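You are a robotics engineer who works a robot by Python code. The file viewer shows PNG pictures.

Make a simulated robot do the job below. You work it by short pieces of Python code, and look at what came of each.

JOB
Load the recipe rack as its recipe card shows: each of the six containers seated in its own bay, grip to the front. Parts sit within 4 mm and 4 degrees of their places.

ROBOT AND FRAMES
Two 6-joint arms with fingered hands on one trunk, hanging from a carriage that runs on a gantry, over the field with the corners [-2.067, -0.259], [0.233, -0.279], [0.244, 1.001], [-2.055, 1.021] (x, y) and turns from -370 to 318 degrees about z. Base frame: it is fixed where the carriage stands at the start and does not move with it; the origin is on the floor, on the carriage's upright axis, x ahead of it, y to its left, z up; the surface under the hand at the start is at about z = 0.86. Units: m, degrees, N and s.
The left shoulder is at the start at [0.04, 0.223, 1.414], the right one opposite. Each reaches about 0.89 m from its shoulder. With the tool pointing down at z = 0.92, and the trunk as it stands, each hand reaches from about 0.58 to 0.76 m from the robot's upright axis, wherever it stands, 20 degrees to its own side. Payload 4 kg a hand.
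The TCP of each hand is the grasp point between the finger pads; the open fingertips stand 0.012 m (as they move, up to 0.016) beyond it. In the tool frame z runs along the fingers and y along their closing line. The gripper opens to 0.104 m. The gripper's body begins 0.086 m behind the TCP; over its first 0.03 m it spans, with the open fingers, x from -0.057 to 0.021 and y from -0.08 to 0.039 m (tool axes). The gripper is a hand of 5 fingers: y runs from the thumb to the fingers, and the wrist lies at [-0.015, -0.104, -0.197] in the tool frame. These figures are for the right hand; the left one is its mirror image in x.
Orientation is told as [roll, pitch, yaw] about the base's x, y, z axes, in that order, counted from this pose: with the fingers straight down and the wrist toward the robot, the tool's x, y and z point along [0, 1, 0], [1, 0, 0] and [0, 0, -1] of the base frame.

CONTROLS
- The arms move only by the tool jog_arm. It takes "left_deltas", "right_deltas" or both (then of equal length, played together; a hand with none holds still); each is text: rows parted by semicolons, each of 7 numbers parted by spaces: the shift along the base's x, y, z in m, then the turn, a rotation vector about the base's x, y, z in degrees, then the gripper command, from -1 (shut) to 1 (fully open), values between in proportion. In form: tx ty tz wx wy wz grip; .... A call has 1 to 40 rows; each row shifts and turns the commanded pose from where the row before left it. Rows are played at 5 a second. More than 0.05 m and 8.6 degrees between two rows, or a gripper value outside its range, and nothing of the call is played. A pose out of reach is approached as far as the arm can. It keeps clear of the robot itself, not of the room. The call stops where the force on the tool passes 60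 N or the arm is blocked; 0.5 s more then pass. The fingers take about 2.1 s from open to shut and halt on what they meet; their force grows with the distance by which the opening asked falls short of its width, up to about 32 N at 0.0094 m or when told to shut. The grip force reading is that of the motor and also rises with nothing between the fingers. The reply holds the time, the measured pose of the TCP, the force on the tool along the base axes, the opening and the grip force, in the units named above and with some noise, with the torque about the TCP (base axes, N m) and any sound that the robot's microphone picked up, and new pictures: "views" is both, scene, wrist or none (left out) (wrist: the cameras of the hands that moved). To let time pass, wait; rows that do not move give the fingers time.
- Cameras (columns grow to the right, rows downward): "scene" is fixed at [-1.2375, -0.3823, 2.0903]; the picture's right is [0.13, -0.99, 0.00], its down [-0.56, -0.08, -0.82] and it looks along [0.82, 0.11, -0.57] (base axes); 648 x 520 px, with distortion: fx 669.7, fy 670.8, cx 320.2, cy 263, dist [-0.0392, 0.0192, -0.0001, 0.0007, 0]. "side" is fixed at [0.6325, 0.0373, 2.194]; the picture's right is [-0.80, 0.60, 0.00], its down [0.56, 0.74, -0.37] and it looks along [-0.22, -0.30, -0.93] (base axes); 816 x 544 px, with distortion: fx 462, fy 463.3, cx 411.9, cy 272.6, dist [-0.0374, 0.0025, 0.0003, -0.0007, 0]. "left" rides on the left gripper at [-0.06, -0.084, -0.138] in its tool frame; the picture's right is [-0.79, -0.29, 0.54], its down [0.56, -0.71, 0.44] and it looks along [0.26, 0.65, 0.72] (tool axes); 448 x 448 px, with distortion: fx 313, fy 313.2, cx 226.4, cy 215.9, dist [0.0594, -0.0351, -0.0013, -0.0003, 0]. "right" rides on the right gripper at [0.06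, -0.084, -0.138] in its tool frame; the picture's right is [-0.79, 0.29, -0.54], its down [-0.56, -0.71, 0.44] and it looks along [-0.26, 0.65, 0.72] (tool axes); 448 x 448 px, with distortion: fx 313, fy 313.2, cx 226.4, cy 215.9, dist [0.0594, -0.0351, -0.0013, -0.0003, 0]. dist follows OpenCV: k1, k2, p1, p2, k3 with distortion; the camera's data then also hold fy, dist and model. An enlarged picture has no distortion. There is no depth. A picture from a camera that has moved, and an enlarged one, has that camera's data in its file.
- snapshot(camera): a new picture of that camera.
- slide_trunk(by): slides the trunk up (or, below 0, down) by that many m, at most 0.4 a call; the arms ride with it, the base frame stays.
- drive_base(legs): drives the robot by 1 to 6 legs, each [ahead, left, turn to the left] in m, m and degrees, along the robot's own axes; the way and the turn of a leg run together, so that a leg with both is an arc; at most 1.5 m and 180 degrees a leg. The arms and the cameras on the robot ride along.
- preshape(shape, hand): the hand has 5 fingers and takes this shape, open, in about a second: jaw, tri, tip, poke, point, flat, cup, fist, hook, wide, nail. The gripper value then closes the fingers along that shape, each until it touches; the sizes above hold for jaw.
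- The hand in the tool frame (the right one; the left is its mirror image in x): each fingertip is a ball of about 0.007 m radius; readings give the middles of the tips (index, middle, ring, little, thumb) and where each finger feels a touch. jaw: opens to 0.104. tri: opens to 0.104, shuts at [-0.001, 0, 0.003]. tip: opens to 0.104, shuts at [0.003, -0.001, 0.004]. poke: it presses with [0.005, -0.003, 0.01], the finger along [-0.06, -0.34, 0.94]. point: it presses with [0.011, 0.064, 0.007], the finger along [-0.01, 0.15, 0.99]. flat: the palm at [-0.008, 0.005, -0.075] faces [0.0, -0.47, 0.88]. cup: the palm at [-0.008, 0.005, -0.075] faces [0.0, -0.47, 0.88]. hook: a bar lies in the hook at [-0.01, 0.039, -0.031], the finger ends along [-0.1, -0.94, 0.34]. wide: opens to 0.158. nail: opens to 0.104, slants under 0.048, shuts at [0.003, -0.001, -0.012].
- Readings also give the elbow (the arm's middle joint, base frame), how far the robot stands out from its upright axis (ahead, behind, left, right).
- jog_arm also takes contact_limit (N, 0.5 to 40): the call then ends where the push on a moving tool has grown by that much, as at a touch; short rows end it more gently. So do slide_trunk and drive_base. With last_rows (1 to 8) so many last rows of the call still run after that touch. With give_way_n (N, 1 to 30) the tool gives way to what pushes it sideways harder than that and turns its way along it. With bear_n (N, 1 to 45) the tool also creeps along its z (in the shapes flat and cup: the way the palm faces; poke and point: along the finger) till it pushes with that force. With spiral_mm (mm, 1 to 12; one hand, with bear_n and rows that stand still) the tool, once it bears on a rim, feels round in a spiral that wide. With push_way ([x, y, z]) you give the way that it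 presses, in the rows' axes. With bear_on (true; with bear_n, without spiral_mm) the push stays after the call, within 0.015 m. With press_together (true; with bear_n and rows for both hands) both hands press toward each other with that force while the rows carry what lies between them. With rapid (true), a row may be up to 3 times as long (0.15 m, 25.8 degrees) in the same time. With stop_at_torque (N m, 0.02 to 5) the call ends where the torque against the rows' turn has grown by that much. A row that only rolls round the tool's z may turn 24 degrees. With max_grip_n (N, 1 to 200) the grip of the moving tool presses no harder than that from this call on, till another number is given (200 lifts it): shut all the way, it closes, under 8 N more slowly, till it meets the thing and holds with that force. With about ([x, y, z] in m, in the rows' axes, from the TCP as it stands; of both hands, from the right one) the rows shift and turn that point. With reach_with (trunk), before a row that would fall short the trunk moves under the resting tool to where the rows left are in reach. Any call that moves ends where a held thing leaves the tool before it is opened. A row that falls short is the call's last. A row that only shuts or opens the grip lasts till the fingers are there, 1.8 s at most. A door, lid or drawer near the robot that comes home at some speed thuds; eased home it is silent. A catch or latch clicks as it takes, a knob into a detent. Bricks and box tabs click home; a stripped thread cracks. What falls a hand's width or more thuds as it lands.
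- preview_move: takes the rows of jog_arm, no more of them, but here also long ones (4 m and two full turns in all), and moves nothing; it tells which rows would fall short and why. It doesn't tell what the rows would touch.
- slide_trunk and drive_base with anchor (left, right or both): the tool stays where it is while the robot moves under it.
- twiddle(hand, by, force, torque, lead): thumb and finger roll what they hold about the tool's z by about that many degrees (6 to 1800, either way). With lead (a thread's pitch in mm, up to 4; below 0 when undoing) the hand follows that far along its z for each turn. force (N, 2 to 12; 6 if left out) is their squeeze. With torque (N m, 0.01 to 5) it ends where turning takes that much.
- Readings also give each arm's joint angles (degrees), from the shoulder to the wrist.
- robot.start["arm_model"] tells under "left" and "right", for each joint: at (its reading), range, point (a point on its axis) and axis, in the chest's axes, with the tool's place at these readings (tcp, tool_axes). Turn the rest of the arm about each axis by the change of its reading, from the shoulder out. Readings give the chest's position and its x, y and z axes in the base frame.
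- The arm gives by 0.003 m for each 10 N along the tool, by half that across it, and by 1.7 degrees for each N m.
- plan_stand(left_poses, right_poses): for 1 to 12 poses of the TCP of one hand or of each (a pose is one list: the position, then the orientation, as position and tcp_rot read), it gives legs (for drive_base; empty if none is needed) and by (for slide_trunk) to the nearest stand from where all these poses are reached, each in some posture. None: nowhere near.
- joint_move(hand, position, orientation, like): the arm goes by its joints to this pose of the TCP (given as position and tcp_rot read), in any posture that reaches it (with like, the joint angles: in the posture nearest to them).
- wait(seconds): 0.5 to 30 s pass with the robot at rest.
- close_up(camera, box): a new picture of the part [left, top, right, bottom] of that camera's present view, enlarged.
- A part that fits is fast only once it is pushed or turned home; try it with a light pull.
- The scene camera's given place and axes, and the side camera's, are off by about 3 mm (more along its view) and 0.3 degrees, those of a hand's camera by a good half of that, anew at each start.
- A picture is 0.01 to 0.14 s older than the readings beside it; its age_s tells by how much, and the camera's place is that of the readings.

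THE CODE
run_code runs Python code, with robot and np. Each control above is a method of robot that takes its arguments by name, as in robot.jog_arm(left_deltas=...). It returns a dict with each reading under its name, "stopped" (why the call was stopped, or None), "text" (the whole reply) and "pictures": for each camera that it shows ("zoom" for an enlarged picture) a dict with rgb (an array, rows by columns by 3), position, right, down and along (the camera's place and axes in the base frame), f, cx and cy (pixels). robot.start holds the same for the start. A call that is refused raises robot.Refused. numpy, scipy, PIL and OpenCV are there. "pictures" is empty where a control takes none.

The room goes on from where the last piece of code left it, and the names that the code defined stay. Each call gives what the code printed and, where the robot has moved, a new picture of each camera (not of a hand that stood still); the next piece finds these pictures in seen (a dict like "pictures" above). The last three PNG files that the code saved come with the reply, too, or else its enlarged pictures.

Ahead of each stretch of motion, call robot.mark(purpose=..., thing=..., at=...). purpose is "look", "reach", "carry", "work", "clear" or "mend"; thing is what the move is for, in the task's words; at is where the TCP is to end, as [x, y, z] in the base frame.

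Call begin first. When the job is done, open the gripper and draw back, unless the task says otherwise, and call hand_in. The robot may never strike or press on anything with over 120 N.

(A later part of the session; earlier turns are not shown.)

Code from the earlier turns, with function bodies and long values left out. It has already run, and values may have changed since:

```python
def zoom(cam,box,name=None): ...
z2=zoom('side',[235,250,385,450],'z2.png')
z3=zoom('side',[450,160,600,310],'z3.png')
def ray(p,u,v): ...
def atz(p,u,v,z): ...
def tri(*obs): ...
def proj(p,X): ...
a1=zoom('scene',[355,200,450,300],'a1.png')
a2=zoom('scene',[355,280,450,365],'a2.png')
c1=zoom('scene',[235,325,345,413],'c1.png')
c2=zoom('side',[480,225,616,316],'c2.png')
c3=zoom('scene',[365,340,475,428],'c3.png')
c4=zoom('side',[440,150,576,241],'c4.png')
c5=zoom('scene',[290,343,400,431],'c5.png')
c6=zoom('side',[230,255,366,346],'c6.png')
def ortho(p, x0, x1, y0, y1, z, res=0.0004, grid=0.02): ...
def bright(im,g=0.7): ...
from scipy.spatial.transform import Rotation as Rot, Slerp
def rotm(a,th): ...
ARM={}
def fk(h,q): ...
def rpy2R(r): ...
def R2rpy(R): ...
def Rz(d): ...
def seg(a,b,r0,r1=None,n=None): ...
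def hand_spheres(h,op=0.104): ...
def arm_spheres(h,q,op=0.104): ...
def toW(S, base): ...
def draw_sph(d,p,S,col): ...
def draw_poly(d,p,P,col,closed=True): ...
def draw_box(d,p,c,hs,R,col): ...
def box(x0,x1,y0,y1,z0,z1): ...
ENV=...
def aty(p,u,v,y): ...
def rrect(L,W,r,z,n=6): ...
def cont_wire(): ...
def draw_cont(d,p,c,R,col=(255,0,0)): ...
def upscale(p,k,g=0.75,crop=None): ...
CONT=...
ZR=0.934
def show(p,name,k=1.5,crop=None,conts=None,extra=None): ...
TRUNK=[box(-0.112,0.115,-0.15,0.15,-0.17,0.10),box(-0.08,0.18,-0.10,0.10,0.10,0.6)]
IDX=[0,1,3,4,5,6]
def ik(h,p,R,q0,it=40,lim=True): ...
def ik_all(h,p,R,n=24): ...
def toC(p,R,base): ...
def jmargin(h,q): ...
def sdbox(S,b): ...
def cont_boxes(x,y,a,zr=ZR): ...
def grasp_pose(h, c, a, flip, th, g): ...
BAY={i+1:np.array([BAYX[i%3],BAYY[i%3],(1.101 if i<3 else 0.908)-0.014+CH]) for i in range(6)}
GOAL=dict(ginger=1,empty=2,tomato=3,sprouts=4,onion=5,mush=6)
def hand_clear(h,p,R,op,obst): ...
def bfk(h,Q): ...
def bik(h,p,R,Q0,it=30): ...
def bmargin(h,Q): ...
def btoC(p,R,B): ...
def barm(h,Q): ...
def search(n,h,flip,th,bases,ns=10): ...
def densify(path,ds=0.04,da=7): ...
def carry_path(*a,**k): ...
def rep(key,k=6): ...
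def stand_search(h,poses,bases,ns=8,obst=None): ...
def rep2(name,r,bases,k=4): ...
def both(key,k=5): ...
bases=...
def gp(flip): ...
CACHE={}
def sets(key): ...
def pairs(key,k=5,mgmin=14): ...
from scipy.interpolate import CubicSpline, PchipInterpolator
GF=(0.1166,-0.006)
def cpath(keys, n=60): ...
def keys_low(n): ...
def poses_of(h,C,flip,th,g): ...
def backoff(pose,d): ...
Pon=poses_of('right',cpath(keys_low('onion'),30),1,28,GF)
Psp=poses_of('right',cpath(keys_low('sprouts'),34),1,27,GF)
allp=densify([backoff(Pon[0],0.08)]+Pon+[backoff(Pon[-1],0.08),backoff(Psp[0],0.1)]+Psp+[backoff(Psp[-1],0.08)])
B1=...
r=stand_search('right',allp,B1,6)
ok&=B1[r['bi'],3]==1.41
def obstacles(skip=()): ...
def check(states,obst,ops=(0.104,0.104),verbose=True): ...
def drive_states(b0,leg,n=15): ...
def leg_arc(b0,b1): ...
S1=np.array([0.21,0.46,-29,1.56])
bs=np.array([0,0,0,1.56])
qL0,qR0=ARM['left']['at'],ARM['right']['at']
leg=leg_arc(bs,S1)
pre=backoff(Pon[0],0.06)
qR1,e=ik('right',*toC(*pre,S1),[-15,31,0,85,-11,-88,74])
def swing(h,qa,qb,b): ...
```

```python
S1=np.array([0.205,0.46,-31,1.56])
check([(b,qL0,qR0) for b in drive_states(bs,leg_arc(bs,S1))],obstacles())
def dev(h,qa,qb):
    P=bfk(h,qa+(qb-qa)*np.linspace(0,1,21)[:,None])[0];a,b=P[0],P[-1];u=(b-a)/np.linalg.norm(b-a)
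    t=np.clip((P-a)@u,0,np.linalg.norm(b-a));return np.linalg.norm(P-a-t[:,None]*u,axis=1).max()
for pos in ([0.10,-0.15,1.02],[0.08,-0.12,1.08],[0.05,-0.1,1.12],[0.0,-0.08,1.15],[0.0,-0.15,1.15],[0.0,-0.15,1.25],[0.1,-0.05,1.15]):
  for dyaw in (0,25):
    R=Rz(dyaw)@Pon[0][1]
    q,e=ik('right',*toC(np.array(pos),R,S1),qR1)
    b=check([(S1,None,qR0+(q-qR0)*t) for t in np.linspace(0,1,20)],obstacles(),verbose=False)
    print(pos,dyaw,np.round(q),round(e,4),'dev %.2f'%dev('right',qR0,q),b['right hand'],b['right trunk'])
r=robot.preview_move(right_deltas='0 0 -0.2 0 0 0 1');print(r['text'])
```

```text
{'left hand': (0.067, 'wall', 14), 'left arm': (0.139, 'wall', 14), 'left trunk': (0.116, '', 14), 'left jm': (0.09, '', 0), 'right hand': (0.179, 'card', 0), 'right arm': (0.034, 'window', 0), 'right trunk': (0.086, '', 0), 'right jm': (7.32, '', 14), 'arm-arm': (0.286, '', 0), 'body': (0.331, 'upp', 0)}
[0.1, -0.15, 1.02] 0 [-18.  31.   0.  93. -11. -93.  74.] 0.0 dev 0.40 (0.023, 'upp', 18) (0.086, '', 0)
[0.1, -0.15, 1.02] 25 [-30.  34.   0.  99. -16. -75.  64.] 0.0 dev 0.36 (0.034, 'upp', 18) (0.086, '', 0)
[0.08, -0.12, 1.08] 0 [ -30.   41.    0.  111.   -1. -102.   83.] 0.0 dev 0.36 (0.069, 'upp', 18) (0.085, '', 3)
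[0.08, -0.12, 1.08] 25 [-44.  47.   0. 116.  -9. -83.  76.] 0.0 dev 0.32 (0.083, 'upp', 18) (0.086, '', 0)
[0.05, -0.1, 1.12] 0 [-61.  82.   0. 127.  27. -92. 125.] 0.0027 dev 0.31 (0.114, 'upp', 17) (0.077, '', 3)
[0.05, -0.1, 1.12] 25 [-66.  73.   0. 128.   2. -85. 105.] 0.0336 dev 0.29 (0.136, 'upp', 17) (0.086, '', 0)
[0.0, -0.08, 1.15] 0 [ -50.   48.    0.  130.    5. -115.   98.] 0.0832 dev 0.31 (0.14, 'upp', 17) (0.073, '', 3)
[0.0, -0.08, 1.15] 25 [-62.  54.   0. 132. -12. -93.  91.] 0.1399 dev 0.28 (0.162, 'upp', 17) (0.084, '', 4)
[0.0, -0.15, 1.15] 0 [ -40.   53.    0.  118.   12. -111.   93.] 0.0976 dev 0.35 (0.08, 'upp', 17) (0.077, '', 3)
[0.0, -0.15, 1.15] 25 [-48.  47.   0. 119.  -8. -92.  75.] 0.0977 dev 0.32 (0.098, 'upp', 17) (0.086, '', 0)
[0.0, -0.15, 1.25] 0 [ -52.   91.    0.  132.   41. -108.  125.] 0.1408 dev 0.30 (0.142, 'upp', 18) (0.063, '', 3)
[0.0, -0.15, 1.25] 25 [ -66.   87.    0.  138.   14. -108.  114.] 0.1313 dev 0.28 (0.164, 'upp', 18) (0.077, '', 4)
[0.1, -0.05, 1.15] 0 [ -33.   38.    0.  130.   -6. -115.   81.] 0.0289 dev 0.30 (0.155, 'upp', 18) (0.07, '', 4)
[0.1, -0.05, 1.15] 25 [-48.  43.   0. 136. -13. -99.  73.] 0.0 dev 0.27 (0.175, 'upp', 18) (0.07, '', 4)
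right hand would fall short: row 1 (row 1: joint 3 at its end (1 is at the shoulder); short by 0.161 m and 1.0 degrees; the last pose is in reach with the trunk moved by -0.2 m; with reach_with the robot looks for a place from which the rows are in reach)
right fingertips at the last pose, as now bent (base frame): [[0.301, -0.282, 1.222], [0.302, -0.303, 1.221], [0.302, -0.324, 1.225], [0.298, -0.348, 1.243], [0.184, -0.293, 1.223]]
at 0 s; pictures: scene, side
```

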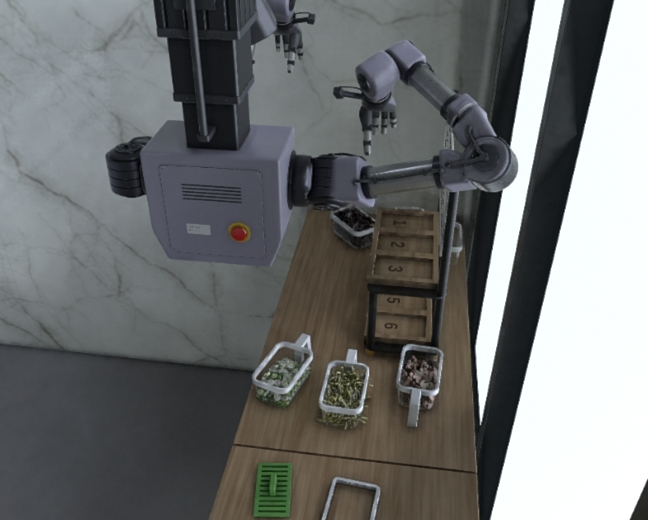

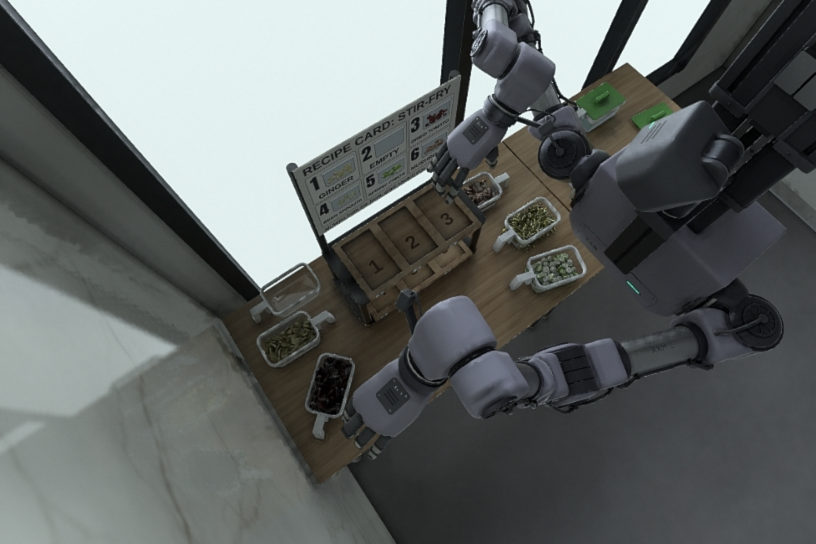

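```python
r0a=zoom('right',[110,125,270,285]);r0b=zoom('right',[30,210,270,448]);l0a=zoom('left',[330,215,448,333])
r0c=zoom('right',[120,190,300,448])
t6=zoom('side',[270,345,406,445])
def bay_wire(d,q,col=(0,255,0)):
    for i in range(1,7):
        b=BAY[i];z=1.101 if i<=3 else 0.908
        draw_poly(d,q,np.array([[.046,.0755,0],[-.046,.0755,0],[-.046,-.0755,0],[.046,-.0755,0]])@Rz(-0.6).T+[b[0],b[1],z],col)
show(r0a,'s1.png',2,extra=bay_wire);show(r0b,'s2.png',2,extra=bay_wire);show(t6,'s3.png',1.3)
```

```text
at 0 s; pictures: s1.png, s2.png, s3.png
```

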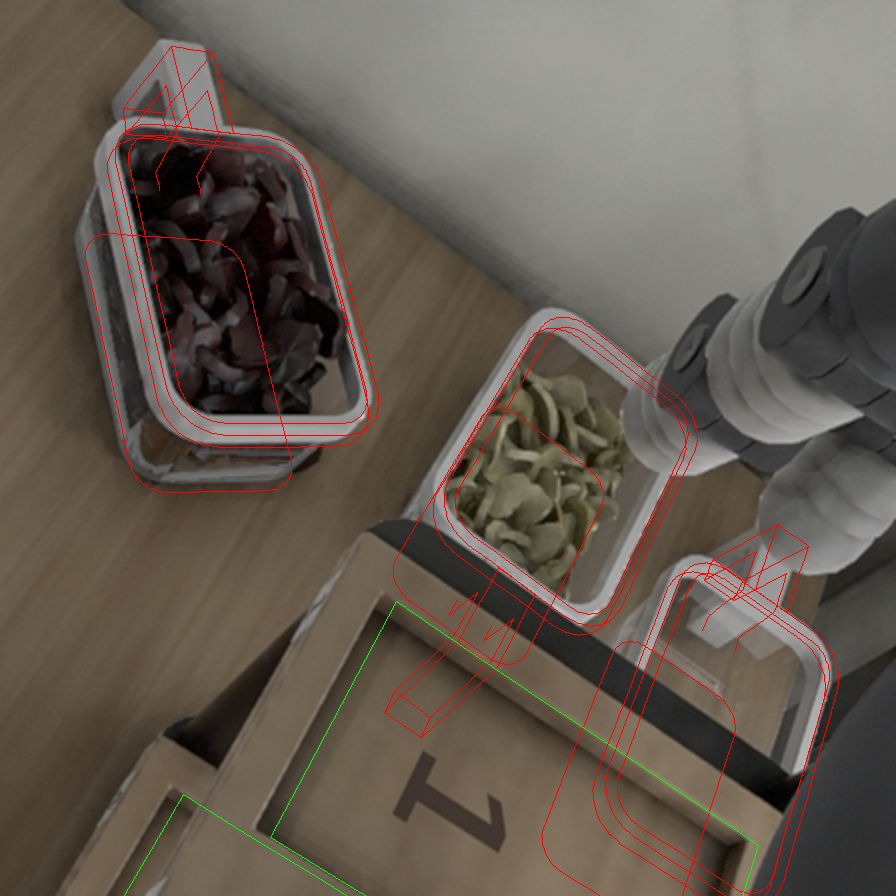

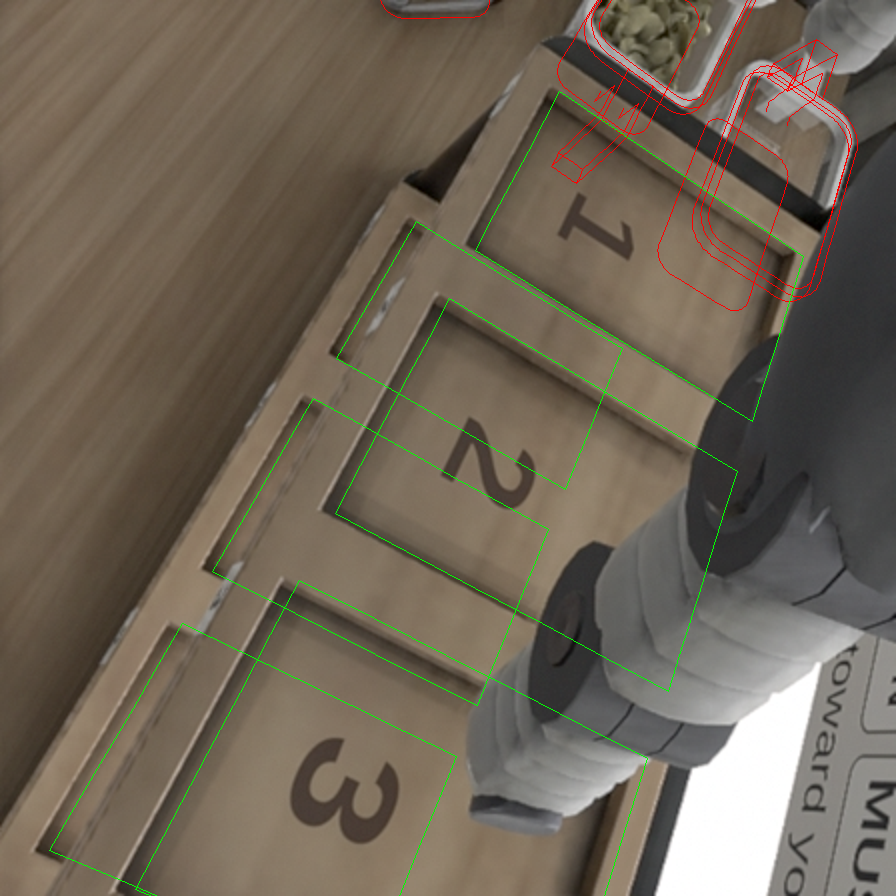

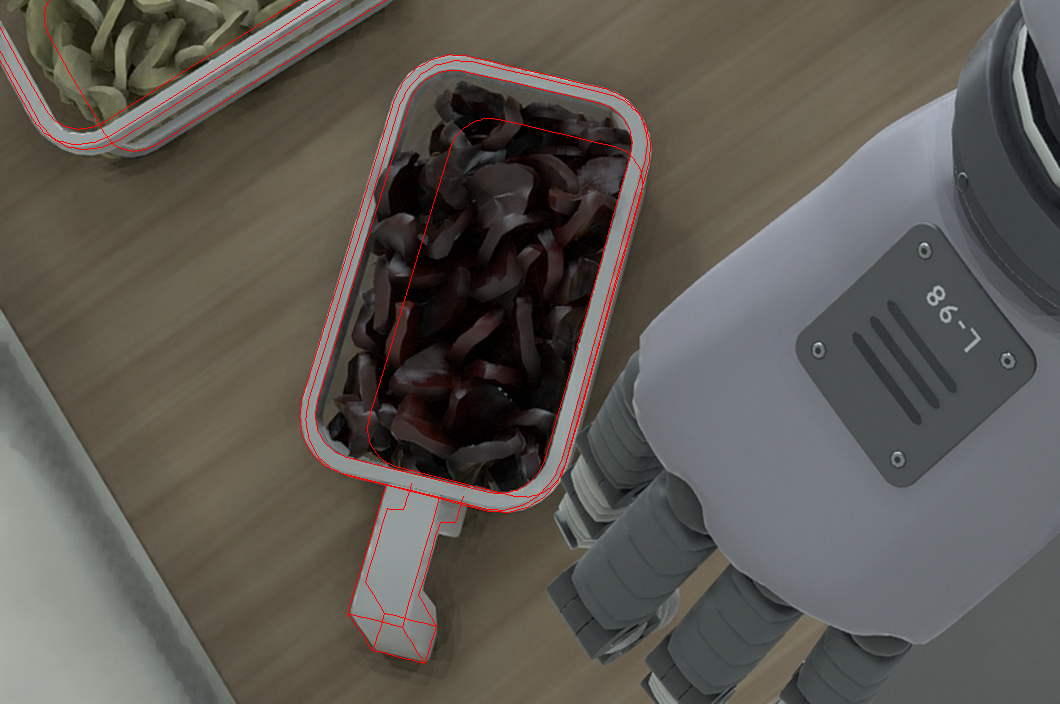

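```python
def summ(r,hs=('right',)):
    print('t',r['t'],'stopped',r['stopped'],'base',r['robot x, y, heading'],'chest',r['chest position'])
    for h in hs:
        print(h,'p',r[h+'_position'],'rot',r[h+'_tcp_rot'],'F',r[h+'_contact_force'],'T',r[h+'_wrist_torque'],'open',r[h+'_opening'],'grip',r[h+'_grip_force'],'q',r[h+'_joint angles'])
robot.mark(purpose='reach',thing='spring onion container',at=[float(v) for v in Pon[0][0]])
r=robot.slide_trunk(by=0.147);summ(r,())
r=robot.drive_base(legs=[leg_arc(np.array([0,0,-0.0,1.56]),S1)]);print(r['text'])
LAST=r
```

```text
t 2.4 stopped None base [-0.0018, 0.0001, -0.3] chest [0.0003, -0.0002, 1.5607]
t: 5.5
left_position: [0.7147, 0.1188, 1.6255]
left_tcp_rot: [0.3, -0.3, -29.8]
left_contact_force: [0.5, -0.9, -0.2]
left_wrist_torque: [0.04, -0.02, -0.02]
left_opening: 0.1037
left_grip_force: 0.1
left_shape: jaw
left_fingertips: [[-0.0113, 0.0588, 0.0036], [0.0101, 0.058, 0.0038], [0.0309, 0.0583, 0.0002], [0.0551, 0.0554, -0.0186], [-0.0001, -0.0592, 0.002]]
left_joint angles: [87.4, -22.6, 0.0, 63.3, 163.9, 114.9, -169.2]
left_elbow: [0.556, 0.3708, 1.5808]
right_position: [0.2641, 0.0962, 1.5709]
right_tcp_rot: [-0.1, 0.0, -30.1]
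right_contact_force: [0.0, -1.1, -0.8]
right_wrist_torque: [0.01, 0.06, 0.01]
right_opening: 0.1037
right_grip_force: 0.1
right_shape: jaw
right_fingertips: [[0.0114, 0.058, 0.0026], [-0.0104, 0.0587, 0.0033], [-0.0313, 0.0598, -0.0012], [-0.0546, 0.0549, -0.0182], [-0.0002, -0.0587, 0.0025]]
right_joint angles: [49.8, 110.9, 0.0, 136.7, -66.3, 84.2, -136.9]
right_elbow: [-0.1012, 0.0169, 1.6649]
trunk travel left (down, up): [-0.733, 0.067]
robot x, y, heading: [0.1999, 0.4699, -30.0]
stands out: [0.696, 0.111, 0.295, 0.625]
chest position: [0.2022, 0.4708, 1.5603]
chest axes: [[0.8649, -0.502, 0.0], [0.502, 0.8649, -0.0001], [0.0, 0.0001, 1.0]]
at 6 s; pictures: scene, right, left, side
```

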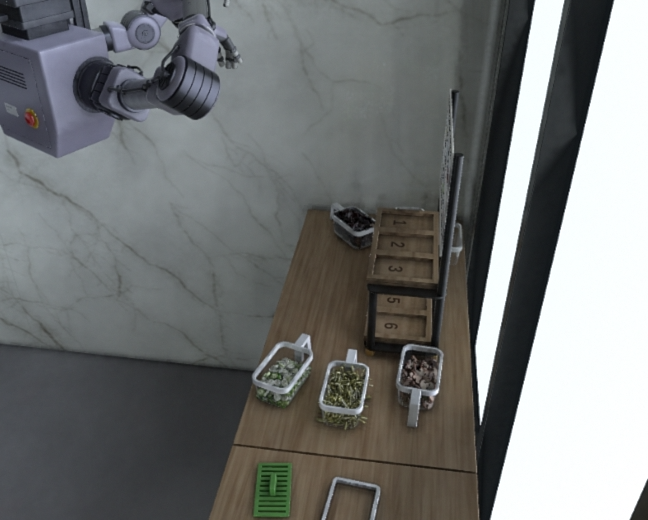

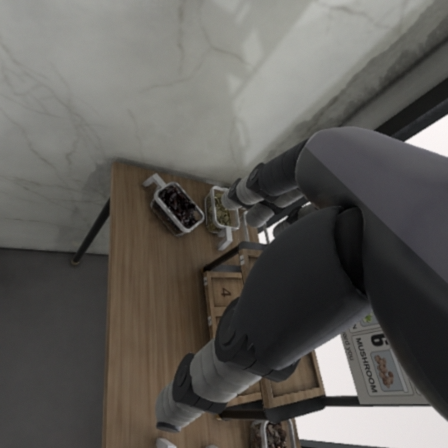

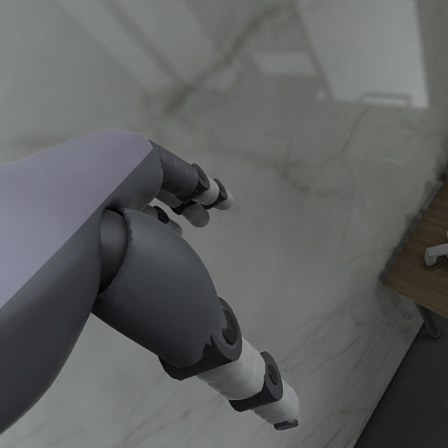

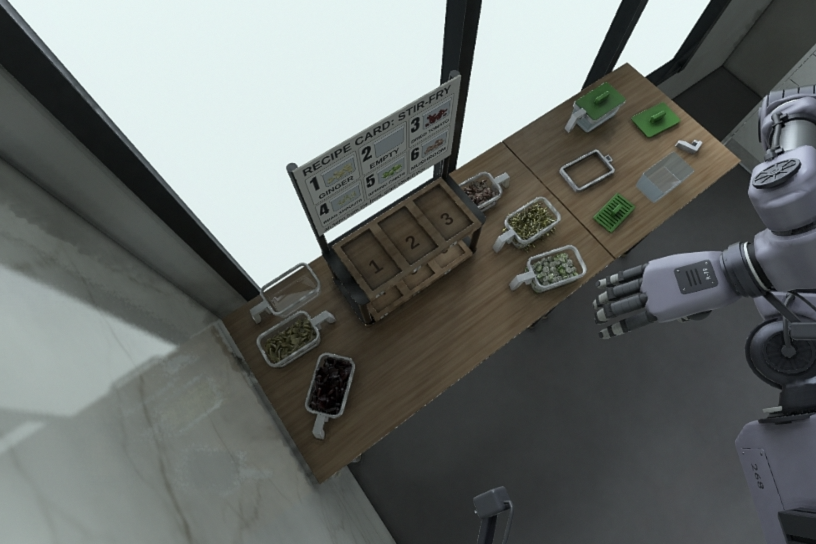

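```python
def getbase(r):
    ax=np.array(r['chest axes']);c=r['chest position'];return np.array([c[0],c[1],np.degrees(np.arctan2(ax[0][1],ax[0][0])),c[2]])
print(getbase(LAST))
k1=zoom('side',[295,75,470,235],'s1.png')
k2=zoom('side',[345,225,481,325],'s2.png')
k3=zoom('side',[550,70,720,240],'s3.png')
k4=zoom('side',[325,175,490,305])
r1a=zoom('right',[135,160,275,300]);r1b=zoom('right',[190,235,340,420])
```

```text
[  0.2022   0.4708 -30.1315   1.5603]
at 6 s; pictures: s1.png, s2.png, s3.png
```

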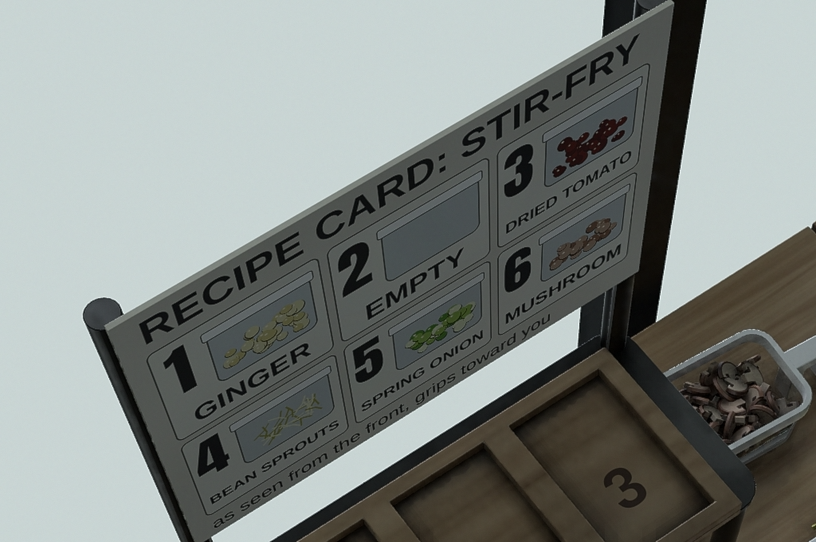

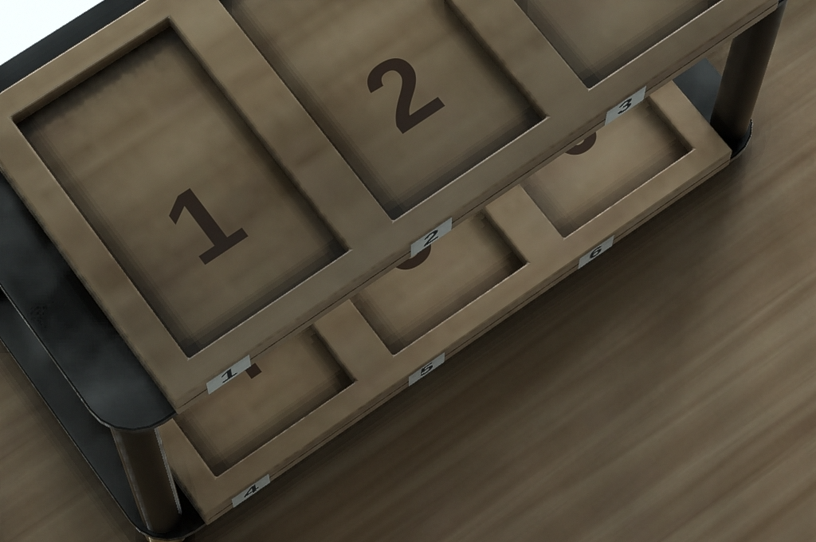

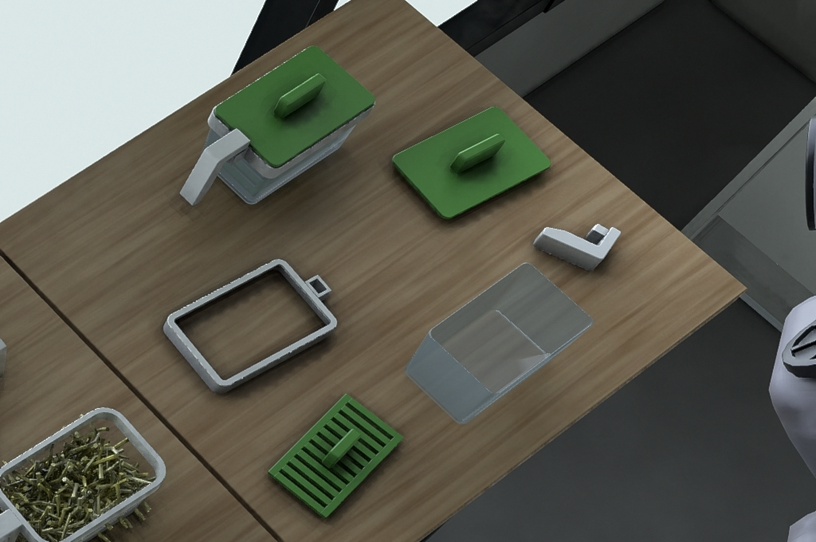

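```python
print(atz(k3,293,105,0.945),atz(k3,250,325,0.87),atz(k3,190,200,0.87))
S1a=getbase(LAST)
Rpre=Rz(10)@Pon[0][1];ppre=np.array([0.095,-0.125,1.05])
q,e=ik('right',*toC(ppre,Rpre,S1a),qR1);print(q,e,R2rpy(Rpre))
check([(S1a,qL0,qR0+(q-qR0)*t) for t in np.linspace(0,1,20)],obstacles())
r=robot.preshape(shape='tri',hand='right');print(r['right_fingertips'],r['right_opening'])
try:
    r=robot.joint_move(hand='right',position=[float(v) for v in ppre],orientation=[float(v) for v in R2rpy(Rpre)],like=[float(v) for v in q]);print(r['text']);LAST=r
except robot.Refused as ex: print('refused',ex)
```

```text
[-0.5671 -0.4798  0.945 ] [-0.3832 -0.3239  0.87  ] [-0.4477 -0.4843  0.87  ]
[-28.5989  36.534    0.     104.7014  -9.0374 -91.3125  73.5774] 1.3967066637713904e-06 [-28.    0.  -98.3]
{'left hand': (0.065, 'wall', 19), 'left arm': (0.138, 'wall', 19), 'left trunk': (0.116, '', 19), 'left jm': (0.09, '', 0), 'right hand': (0.059, 'upp', 17), 'right arm': (0.228, 'upp', 18), 'right trunk': (0.086, '', 0), 'right jm': (7.32, '', 0), 'arm-arm': (0.102, '', 7), 'body': (0.493, 'wall', 0)}
[[0.0114, 0.058, 0.0026], [-0.0104, 0.0587, 0.0033], [-0.0267, -0.0065, -0.051], [-0.0422, -0.0093, -0.0568], [-0.0002, -0.0587, 0.0025]] 0.1037
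t: 13.3
left_position: [0.7151, 0.1191, 1.6256]
left_tcp_rot: [0.3, -0.4, -29.8]
left_contact_force: [0.4, 0.1, 0.7]
left_wrist_torque: [-0.03, 0.03, 0.01]
left_opening: 0.1037
left_grip_force: 0.1
left_shape: jaw
left_fingertips: [[-0.0113, 0.0588, 0.0036], [0.0101, 0.058, 0.0038], [0.0309, 0.0583, 0.0002], [0.0551, 0.0554, -0.0186], [-0.0001, -0.0592, 0.002]]
left_joint angles: [87.4, -22.6, 0.0, 63.4, 163.8, 114.9, -169.2]
left_elbow: [0.556, 0.3708, 1.5808]
right_position: [0.096, -0.1244, 1.0501]
right_tcp_rot: [-27.7, 0.1, -98.5]
right_contact_force: [-1.0, 0.2, 0.1]
right_wrist_torque: [0.0, -0.01, -0.01]
right_opening: 0.1036
right_grip_force: 0.1
right_shape: tri
right_fingertips: [[0.0114, 0.058, 0.0026], [-0.0104, 0.0587, 0.0033], [-0.0255, -0.0072, -0.0552], [-0.0424, -0.0102, -0.0625], [-0.0004, -0.0599, 0.0021]]
right_joint angles: [-28.6, 36.7, 0.0, 104.6, -8.7, -91.1, 73.8]
right_elbow: [-0.0703, 0.1343, 1.3009]
trunk travel left (down, up): [-0.733, 0.067]
robot x, y, heading: [0.2002, 0.4702, -30.0]
stands out: [0.696, 0.132, 0.296, 0.643]
chest position: [0.2026, 0.4711, 1.5606]
chest axes: [[0.8648, -0.5021, 0.0001], [0.5021, 0.8648, 0.0], [-0.0001, 0.0, 1.0]]
at 13 s; pictures: scene, right, side
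```

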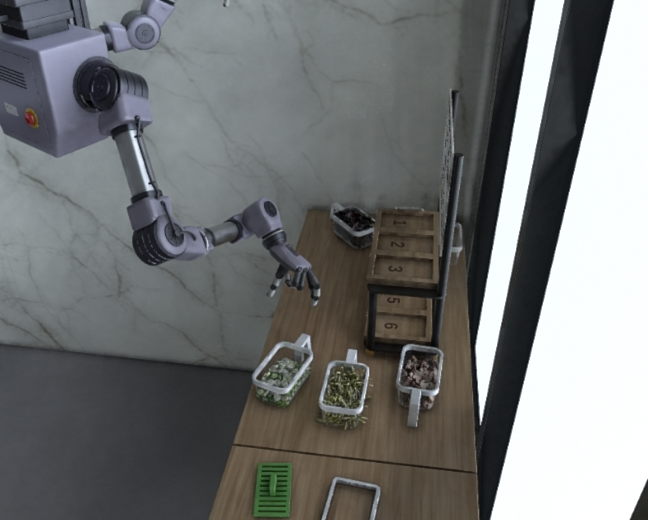

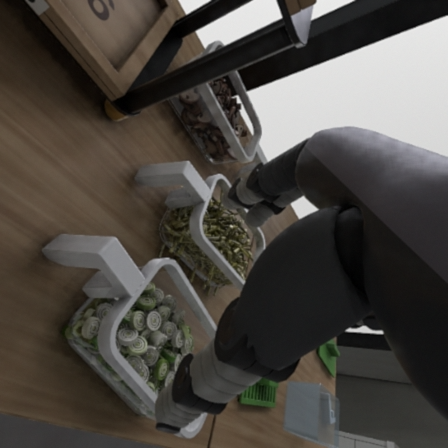

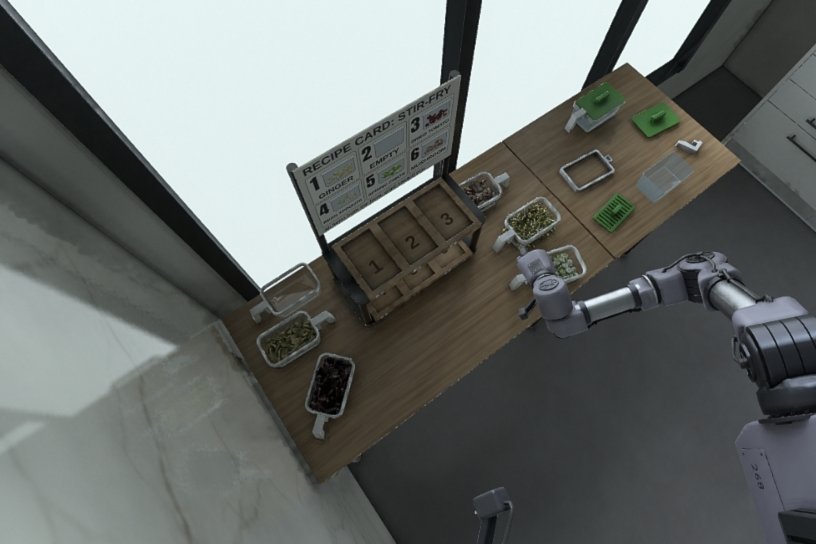

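```python
def pose_of(r,h): return np.array(r[h+'_position']),rpy2R(r[h+'_tcp_rot'])
def tipsW(r,h):
    p,R=pose_of(r,h);return np.array(r[h+'_fingertips'])@R.T+p
def tipdraw(r,h):
    return lambda d,q:(draw_sph(d,q,np.c_[tipsW(r,h),np.full(5,0.007)],(0,255,255)),bay_wire(d,q))
R2=LAST
h2a=zoom('right',[30,130,250,350]);h2b=zoom('right',[0,0,200,200]);h2c=zoom('right',[130,170,290,448])
sc2=zoom('scene',[245,255,355,343]);sd2=zoom('side',[470,220,606,311])
show(h2a,'s1.png',2.2,extra=tipdraw(R2,'right'));show(sc2,'s2.png',1.6,extra=tipdraw(R2,'right'));show(h2c,'s3.png',2,extra=tipdraw(R2,'right'))
```

```text
at 13 s; pictures: s1.png, s2.png, s3.png
```

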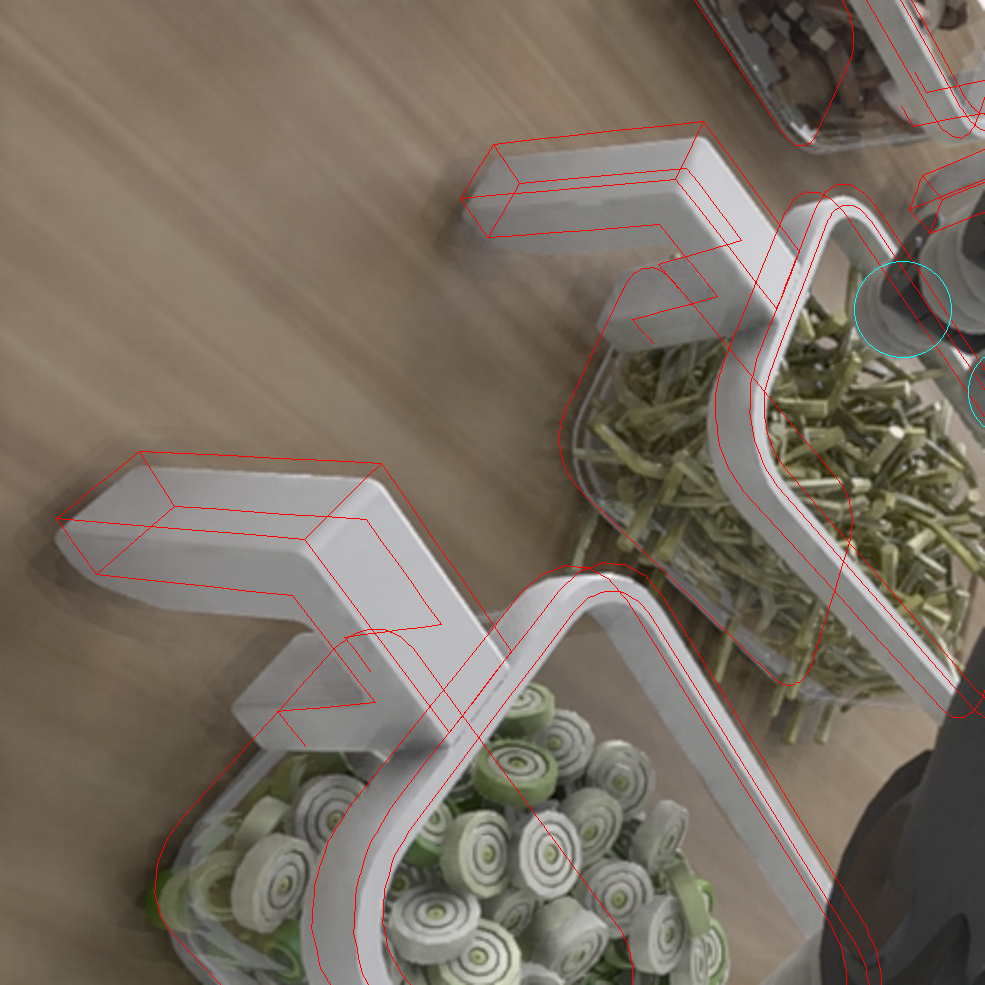

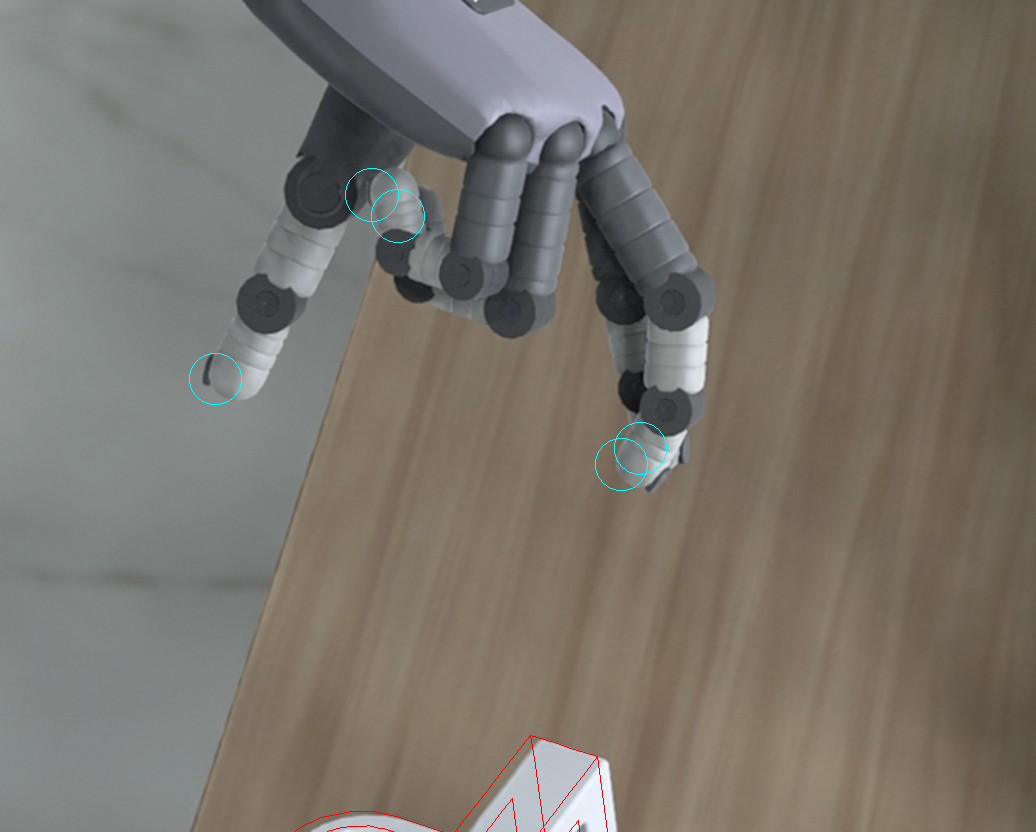

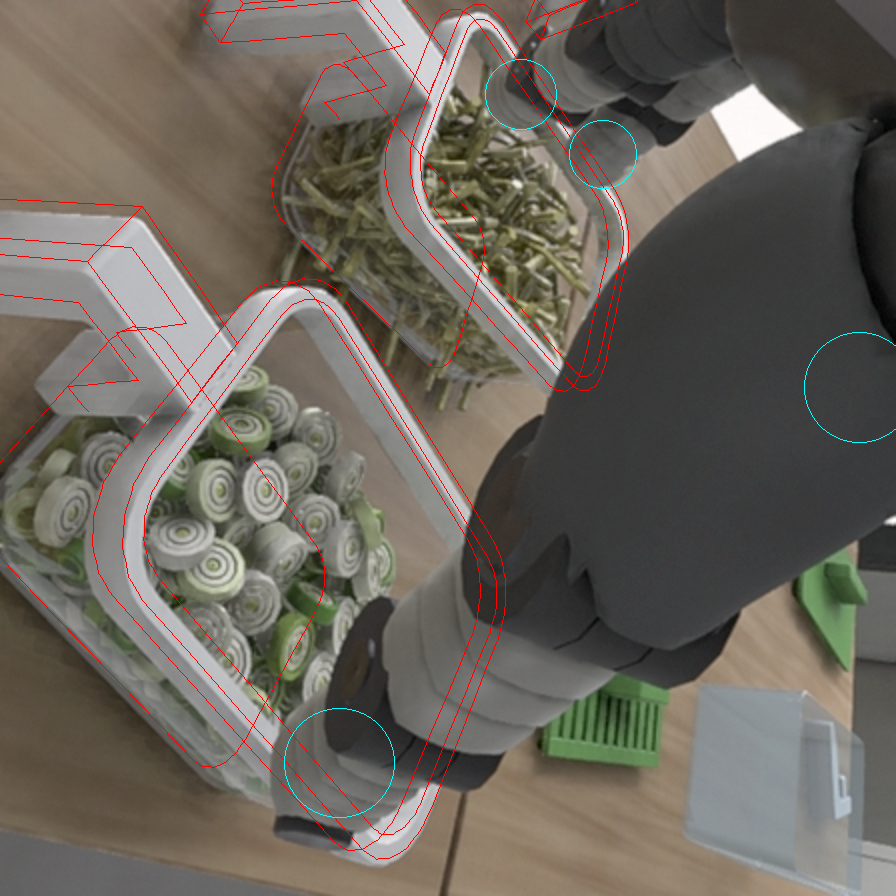

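```python
from scipy.ndimage import map_coordinates, gaussian_filter
SH=dict(L=0.162,W=0.102,r=0.023,tw=0.006,hr=0.012,hw=0.0105,xb=0.128,xt=0.139,zt=0.064,xi=0.113,zi=0.016,xk=0.119,zk=0.05)
def ring(L,W,r,z,ns=(10,6,4)):
    P=[];N=[]
    for k,(sx,sy,a0) in enumerate([(1,1,0),(-1,1,90),(-1,-1,180),(1,-1,270)]):
        c=np.array([sx*(L/2-r),sy*(W/2-r)])
        for a in np.radians(a0+90*(np.arange(ns[2])+.5)/ns[2]):
            n=np.array([np.cos(a),np.sin(a)]);P.append(c+r*n);N.append(n)
        a=np.radians(a0+90);n=np.array([np.cos(a),np.sin(a)]);t=np.array([-n[1],n[0]]);ln=(L if k%2==0 else W)-2*r;m=ns[0] if k%2==0 else ns[1]
        for s in (np.arange(m)+.5)/m: P.append(c+r*n+t*ln*s);N.append(n)
    P=np.c_[np.array(P),np.full(len(P),z)];N=np.c_[np.array(N),np.zeros(len(N))];return P,N
_RU=ring(1,1,0.,0)[1]
def cont_edges(s):
    # points, the two face normals at each (convex edges)
    P=[];A=[];B=[];up=np.array([0,0,1.])
    for inner in(0,1):
        d=s['tw']*inner
        p,n=ring(s['L']-2*d,s['W']-2*d,s['r']-d,0)
        for z,f in((0,up),(-s['hr'],-up)):
            keep=np.ones(len(p),bool) if inner else ~((_RU[:,0]>0.99)&(np.abs(ring(0.162,0.102,0.023,0)[0][:,1])<0.016))
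            P.append((p+[0,0,z])[keep]);A.append((-n if inner else n)[keep]);B.append(np.tile(f,(keep.sum(),1)))
    prof=np.array([[0.088,0],[s['xb'],0],[s['xt'],-s['zt']]]);prof2=np.array([[s['xk'],-s['zk']],[s['xi'],-s['zi']],[0.097,-s['zi']]])
    for pr,ms in((prof,(7,9)),(prof2,(5,3))):
        for i in range(2):
            a,b=pr[i],pr[i+1];t=(b-a)/np.linalg.norm(b-a);n=np.array([-t[1],0,t[0]])
            for sy in(-1,1):
                for u in np.linspace(0.12,0.88,ms[i]):
                    q=a+(b-a)*u;P.append([[q[0],sy*s['hw'],q[1]]]);A.append([n]);B.append([[0,sy,0]])
    t=(prof[2]-prof[1]);t/=np.linalg.norm(t);n=np.array([-t[1],0,t[0]])
    for y in(-0.006,-0.002,0.002,0.006):
        P.append([[s['xb'],y,0]]);A.append([up]);B.append([n])
        P.append([[s['xt'],y,-s['zt']]]);A.append([n]);B.append([[t[0],0,t[1]]])
    return np.vstack(P),np.vstack(A).astype(float),np.vstack(B).astype(float)
RK=dict(x=0.3195,y=-0.401,a=-0.6,zu=1.101,zl=0.908,pitch=0.116,w=0.092,l=0.151)
def bay_c(k,i):
    c=Rz(k['a'])@np.array([(1-(i-1)%3)*k['pitch'],0,0]);return np.array([k['x']+c[0],k['y']+c[1],k['zu'] if i<=3 else k['zl']])
def rack_edges(k):
    P=[];N=[]
    for sx in(-1,1):
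        for u in np.linspace(-0.42,0.42,9): P.append([sx*k['w']/2,u*k['l'],0]);N.append([-sx,0,0])
        for u in np.linspace(-0.38,0.38,6): P.append([u*k['w'],sx*k['l']/2,0]);N.append([0,-sx,0])
    P=np.array(P)@Rz(k['a']).T;N=np.array(N,float)@Rz(k['a']).T
    return np.vstack([P+bay_c(k,i) for i in range(1,7)]),np.tile(N,(6,1))
def occluded(o,P,boxes,sph=None):
    D=P-o;L=np.linalg.norm(D,axis=1);U=D/L[:,None];hit=np.zeros(len(P),bool)
    for c,hs,R in boxes:
        oo=(o-c)@R;uu=U@R;uu=np.where(np.abs(uu)<1e-9,1e-9,uu)
        t1=(-hs-oo)/uu;t2=(hs-oo)/uu;tn=np.minimum(t1,t2).max(1);tf=np.maximum(t1,t2).min(1)
        hit|=(tn<tf)&(tf>0)&(tn<L-0.006)
    if sph is not None:
        w=sph[:,:3]-o;keep=np.linalg.norm(w,axis=1)>sph[:,3]+0.012;w=w[keep];rr=sph[keep,3]
        t=U@w.T;d2=(w*w).sum(1)[None]-t*t
        hit|=((d2<(rr*1.08+0.001)**2)&(t>0)&(t<L[:,None]+0.003)).any(1)
    return hit
def robot_sph(r):
    b=getbase(r);S=[]
    for h in ARM:
        D,_,_=arm_spheres(h,r[h+'_joint angles'],r[h+'_opening']);S+=[toW(np.vstack([D['up'],D['fo'],D['wr']]),b)]
        p,R=pose_of(r,h);H=hand_spheres(h,r[h+'_opening']);H[:,:3]=H[:,:3]@R.T+p;S.append(H)
    return np.vstack(S)
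CAL={c:np.zeros(6) for c in('scene','side','right','left')}
def corr(p,c,d=None):
    d=CAL[c] if d is None else d
    M=np.array([p['right'],p['down'],p['along']]).T;U,_,Vt=np.linalg.svd(M);M=U@Vt
    q=dict(p);q['position']=np.array(p['position'])+M@d[:3];M=M@Rot.from_rotvec(d[3:6]).as_matrix()
    if len(d)>6:
        Rw=Rot.from_rotvec(d[9:12]).as_matrix();M=Rw@M;q['position']=q['position']+d[6:9]
    q['right'],q['down'],q['along']=M.T;return q
def gray(p):
    if '_g' not in p: p['_g']=gaussian_filter(np.sqrt(p['rgb'].astype(float).mean(2)+4),1.0)
    return p['_g']
def find_edges(p,G,P,T,O,win_mm,thr=0.12):
    # P points, T tangents, O a 3D direction that points from the bright side to the dark side
    uv=proj(p,P);t=proj(p,P+T*1e-3)-uv;t/=np.linalg.norm(t,axis=1,keepdims=True)+1e-12;n=np.c_[-t[:,1],t[:,0]]
    o=proj(p,P+O*1e-3)-uv;n*=np.sign((o*n).sum(1))[:,None]
    ppm=p['f']/((P-p['position'])@p['along'])/1000;H,W=G.shape;out=[]
    for i in range(len(P)):
        w=max(2.5,win_mm*ppm[i])
        if ppm[i]<=0 or not(w+3<uv[i,0]<W-w-4 and w+3<uv[i,1]<H-w-4): continue
        s=np.arange(-w-1,w+1.01,0.5);X=uv[i][None,None]+s[None,:,None]*n[i]+np.arange(-2,3)[:,None,None]*t[i]
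        v=map_coordinates(G,[X[...,1],X[...,0]],order=1).mean(0);g=-(v[2:]-v[:-2]);ss=s[1:-1]
        j=np.argmax(g*(1-0.35*(ss/w)**2))
        while 0<j<len(g)-1 and (g[j+1]>g[j] or g[j-1]>g[j]): j+=1 if g[j+1]>g[j] else -1
        if j==0 or j==len(g)-1 or g[j]<thr: continue
        dj=0.5*(g[j-1]-g[j+1])/(g[j-1]-2*g[j]+g[j+1]-1e-12)
        out.append((i,*(uv[i]+(ss[j]+dj*0.5)*n[i]),*n[i],ppm[i]))
    return np.array(out).reshape(-1,6)
def cont_obs(p,G,c,R,s,boxes,sph,win):
    P,A,B=cont_edges(s);P=P@R.T+c;A=A@R.T;B=B@R.T;V=p['position']-P;V/=np.linalg.norm(V,axis=1,keepdims=True)
    a=(A*V).sum(1);b=(B*V).sum(1);sil=(a*b<0)&(np.maximum(a,b)>0.08)
    hw=s['hw']-0.0015
    own=[(c+R@[0.104,0,-0.008],np.array([0.023,hw,0.0065]),R),(c+R@[0.125,0,-0.032],np.array([0.006,hw,0.03]),R@rotm([0,1,0],-0.17))]
    for sg in(-1,1): own+=[(c+R@[0,sg*0.048,-0.006],np.array([0.066,0.002,0.005]),R),(c+R@[sg*0.078,0,-0.006],np.array([0.002,0.036,0.005]),R)]
    own.append((c+R@[0,0,-0.05],np.array([0.072,0.042,0.026]),R))
    ok=sil&~occluded(p['position'],P,boxes+own,sph);idx=np.where(ok)[0]
    if len(idx)==0: return np.zeros((0,6))
    T=np.cross(A,B);T/=np.linalg.norm(T,axis=1,keepdims=True)
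    E=find_edges(p,G,P[idx],T[idx],(A+B)[idx],win);E[:,0]=idx[E[:,0].astype(int)];return E
def rack_obs(p,G,k,boxes,sph,win):
    P,N=rack_edges(k);idx=np.where(~occluded(p['position'],P+[0,0,0.004],boxes,sph))[0]
    if len(idx)==0: return np.zeros((0,6))
    E=find_edges(p,G,P[idx],np.cross(N[idx],[0,0,1]),N[idx],win,0.08);E[:,0]=idx[E[:,0].astype(int)];return E
def eres(p,P,E): return ((proj(p,P[E[:,0].astype(int)])-E[:,1:3])*E[:,3:5]).sum(1)/E[:,5]   # mm
RACKBOX=lambda:[ENV[k] for k in('upp','uppp','p1','p2','p3','p4','card')]
for k in('low','lowp','upp','uppp','p1','p2','p3','p4','card'): ENV[k]=(ENV[k][0]+[0,0.003,0],)+ENV[k][1:]
ENV['lidbox']=box(-0.68,-0.43,-0.55,-0.40,0.858,0.98);ENV['parts']=box(-0.75,-0.22,-0.42,-0.05,0.858,0.94)
CAL['scene']=np.array([0,0,0,0,-0.0035,0.])
def tipres(p,X,u,v): return (proj(p,X)[0]-[u,v])*((X-p['position'])@p['along'])/p['f']*1000
un=lambda u,v,k:((u+.5)/k-.5,(v+.5)/k-.5)
print(tipres(corr(sc2,'scene'),tipsW(R2,'right')[4],*un(237,374,1.6)))
CONT=dict(onion=[-0.0255,-0.120,-18.3],sprouts=[-0.0725,-0.281,-3],mush=[0.011,-0.459,175],empty=[0.6455,-0.535,0],ginger=[0.727,-0.413,177.3],tomato=[0.7035,-0.234,40])
VIEWS=[(p,'scene',robot.start) for p in(a1,a2,c1,c3,c5)]+[(p,'side',robot.start) for p in(c2,c4,c6,t6,z2,z3)]+[(p,'side',None) for p in(k2,k4,k1)]+[(p,'right',robot.start) for p in(r0a,r0b)]+[(p,'right',R2) for p in(h2a,h2b,h2c)]
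print(len(cont_edges(SH)[0]))
```

```text
[0.1655 1.3917]
240
at 13 s; pictures: none, as the robot has not moved
```

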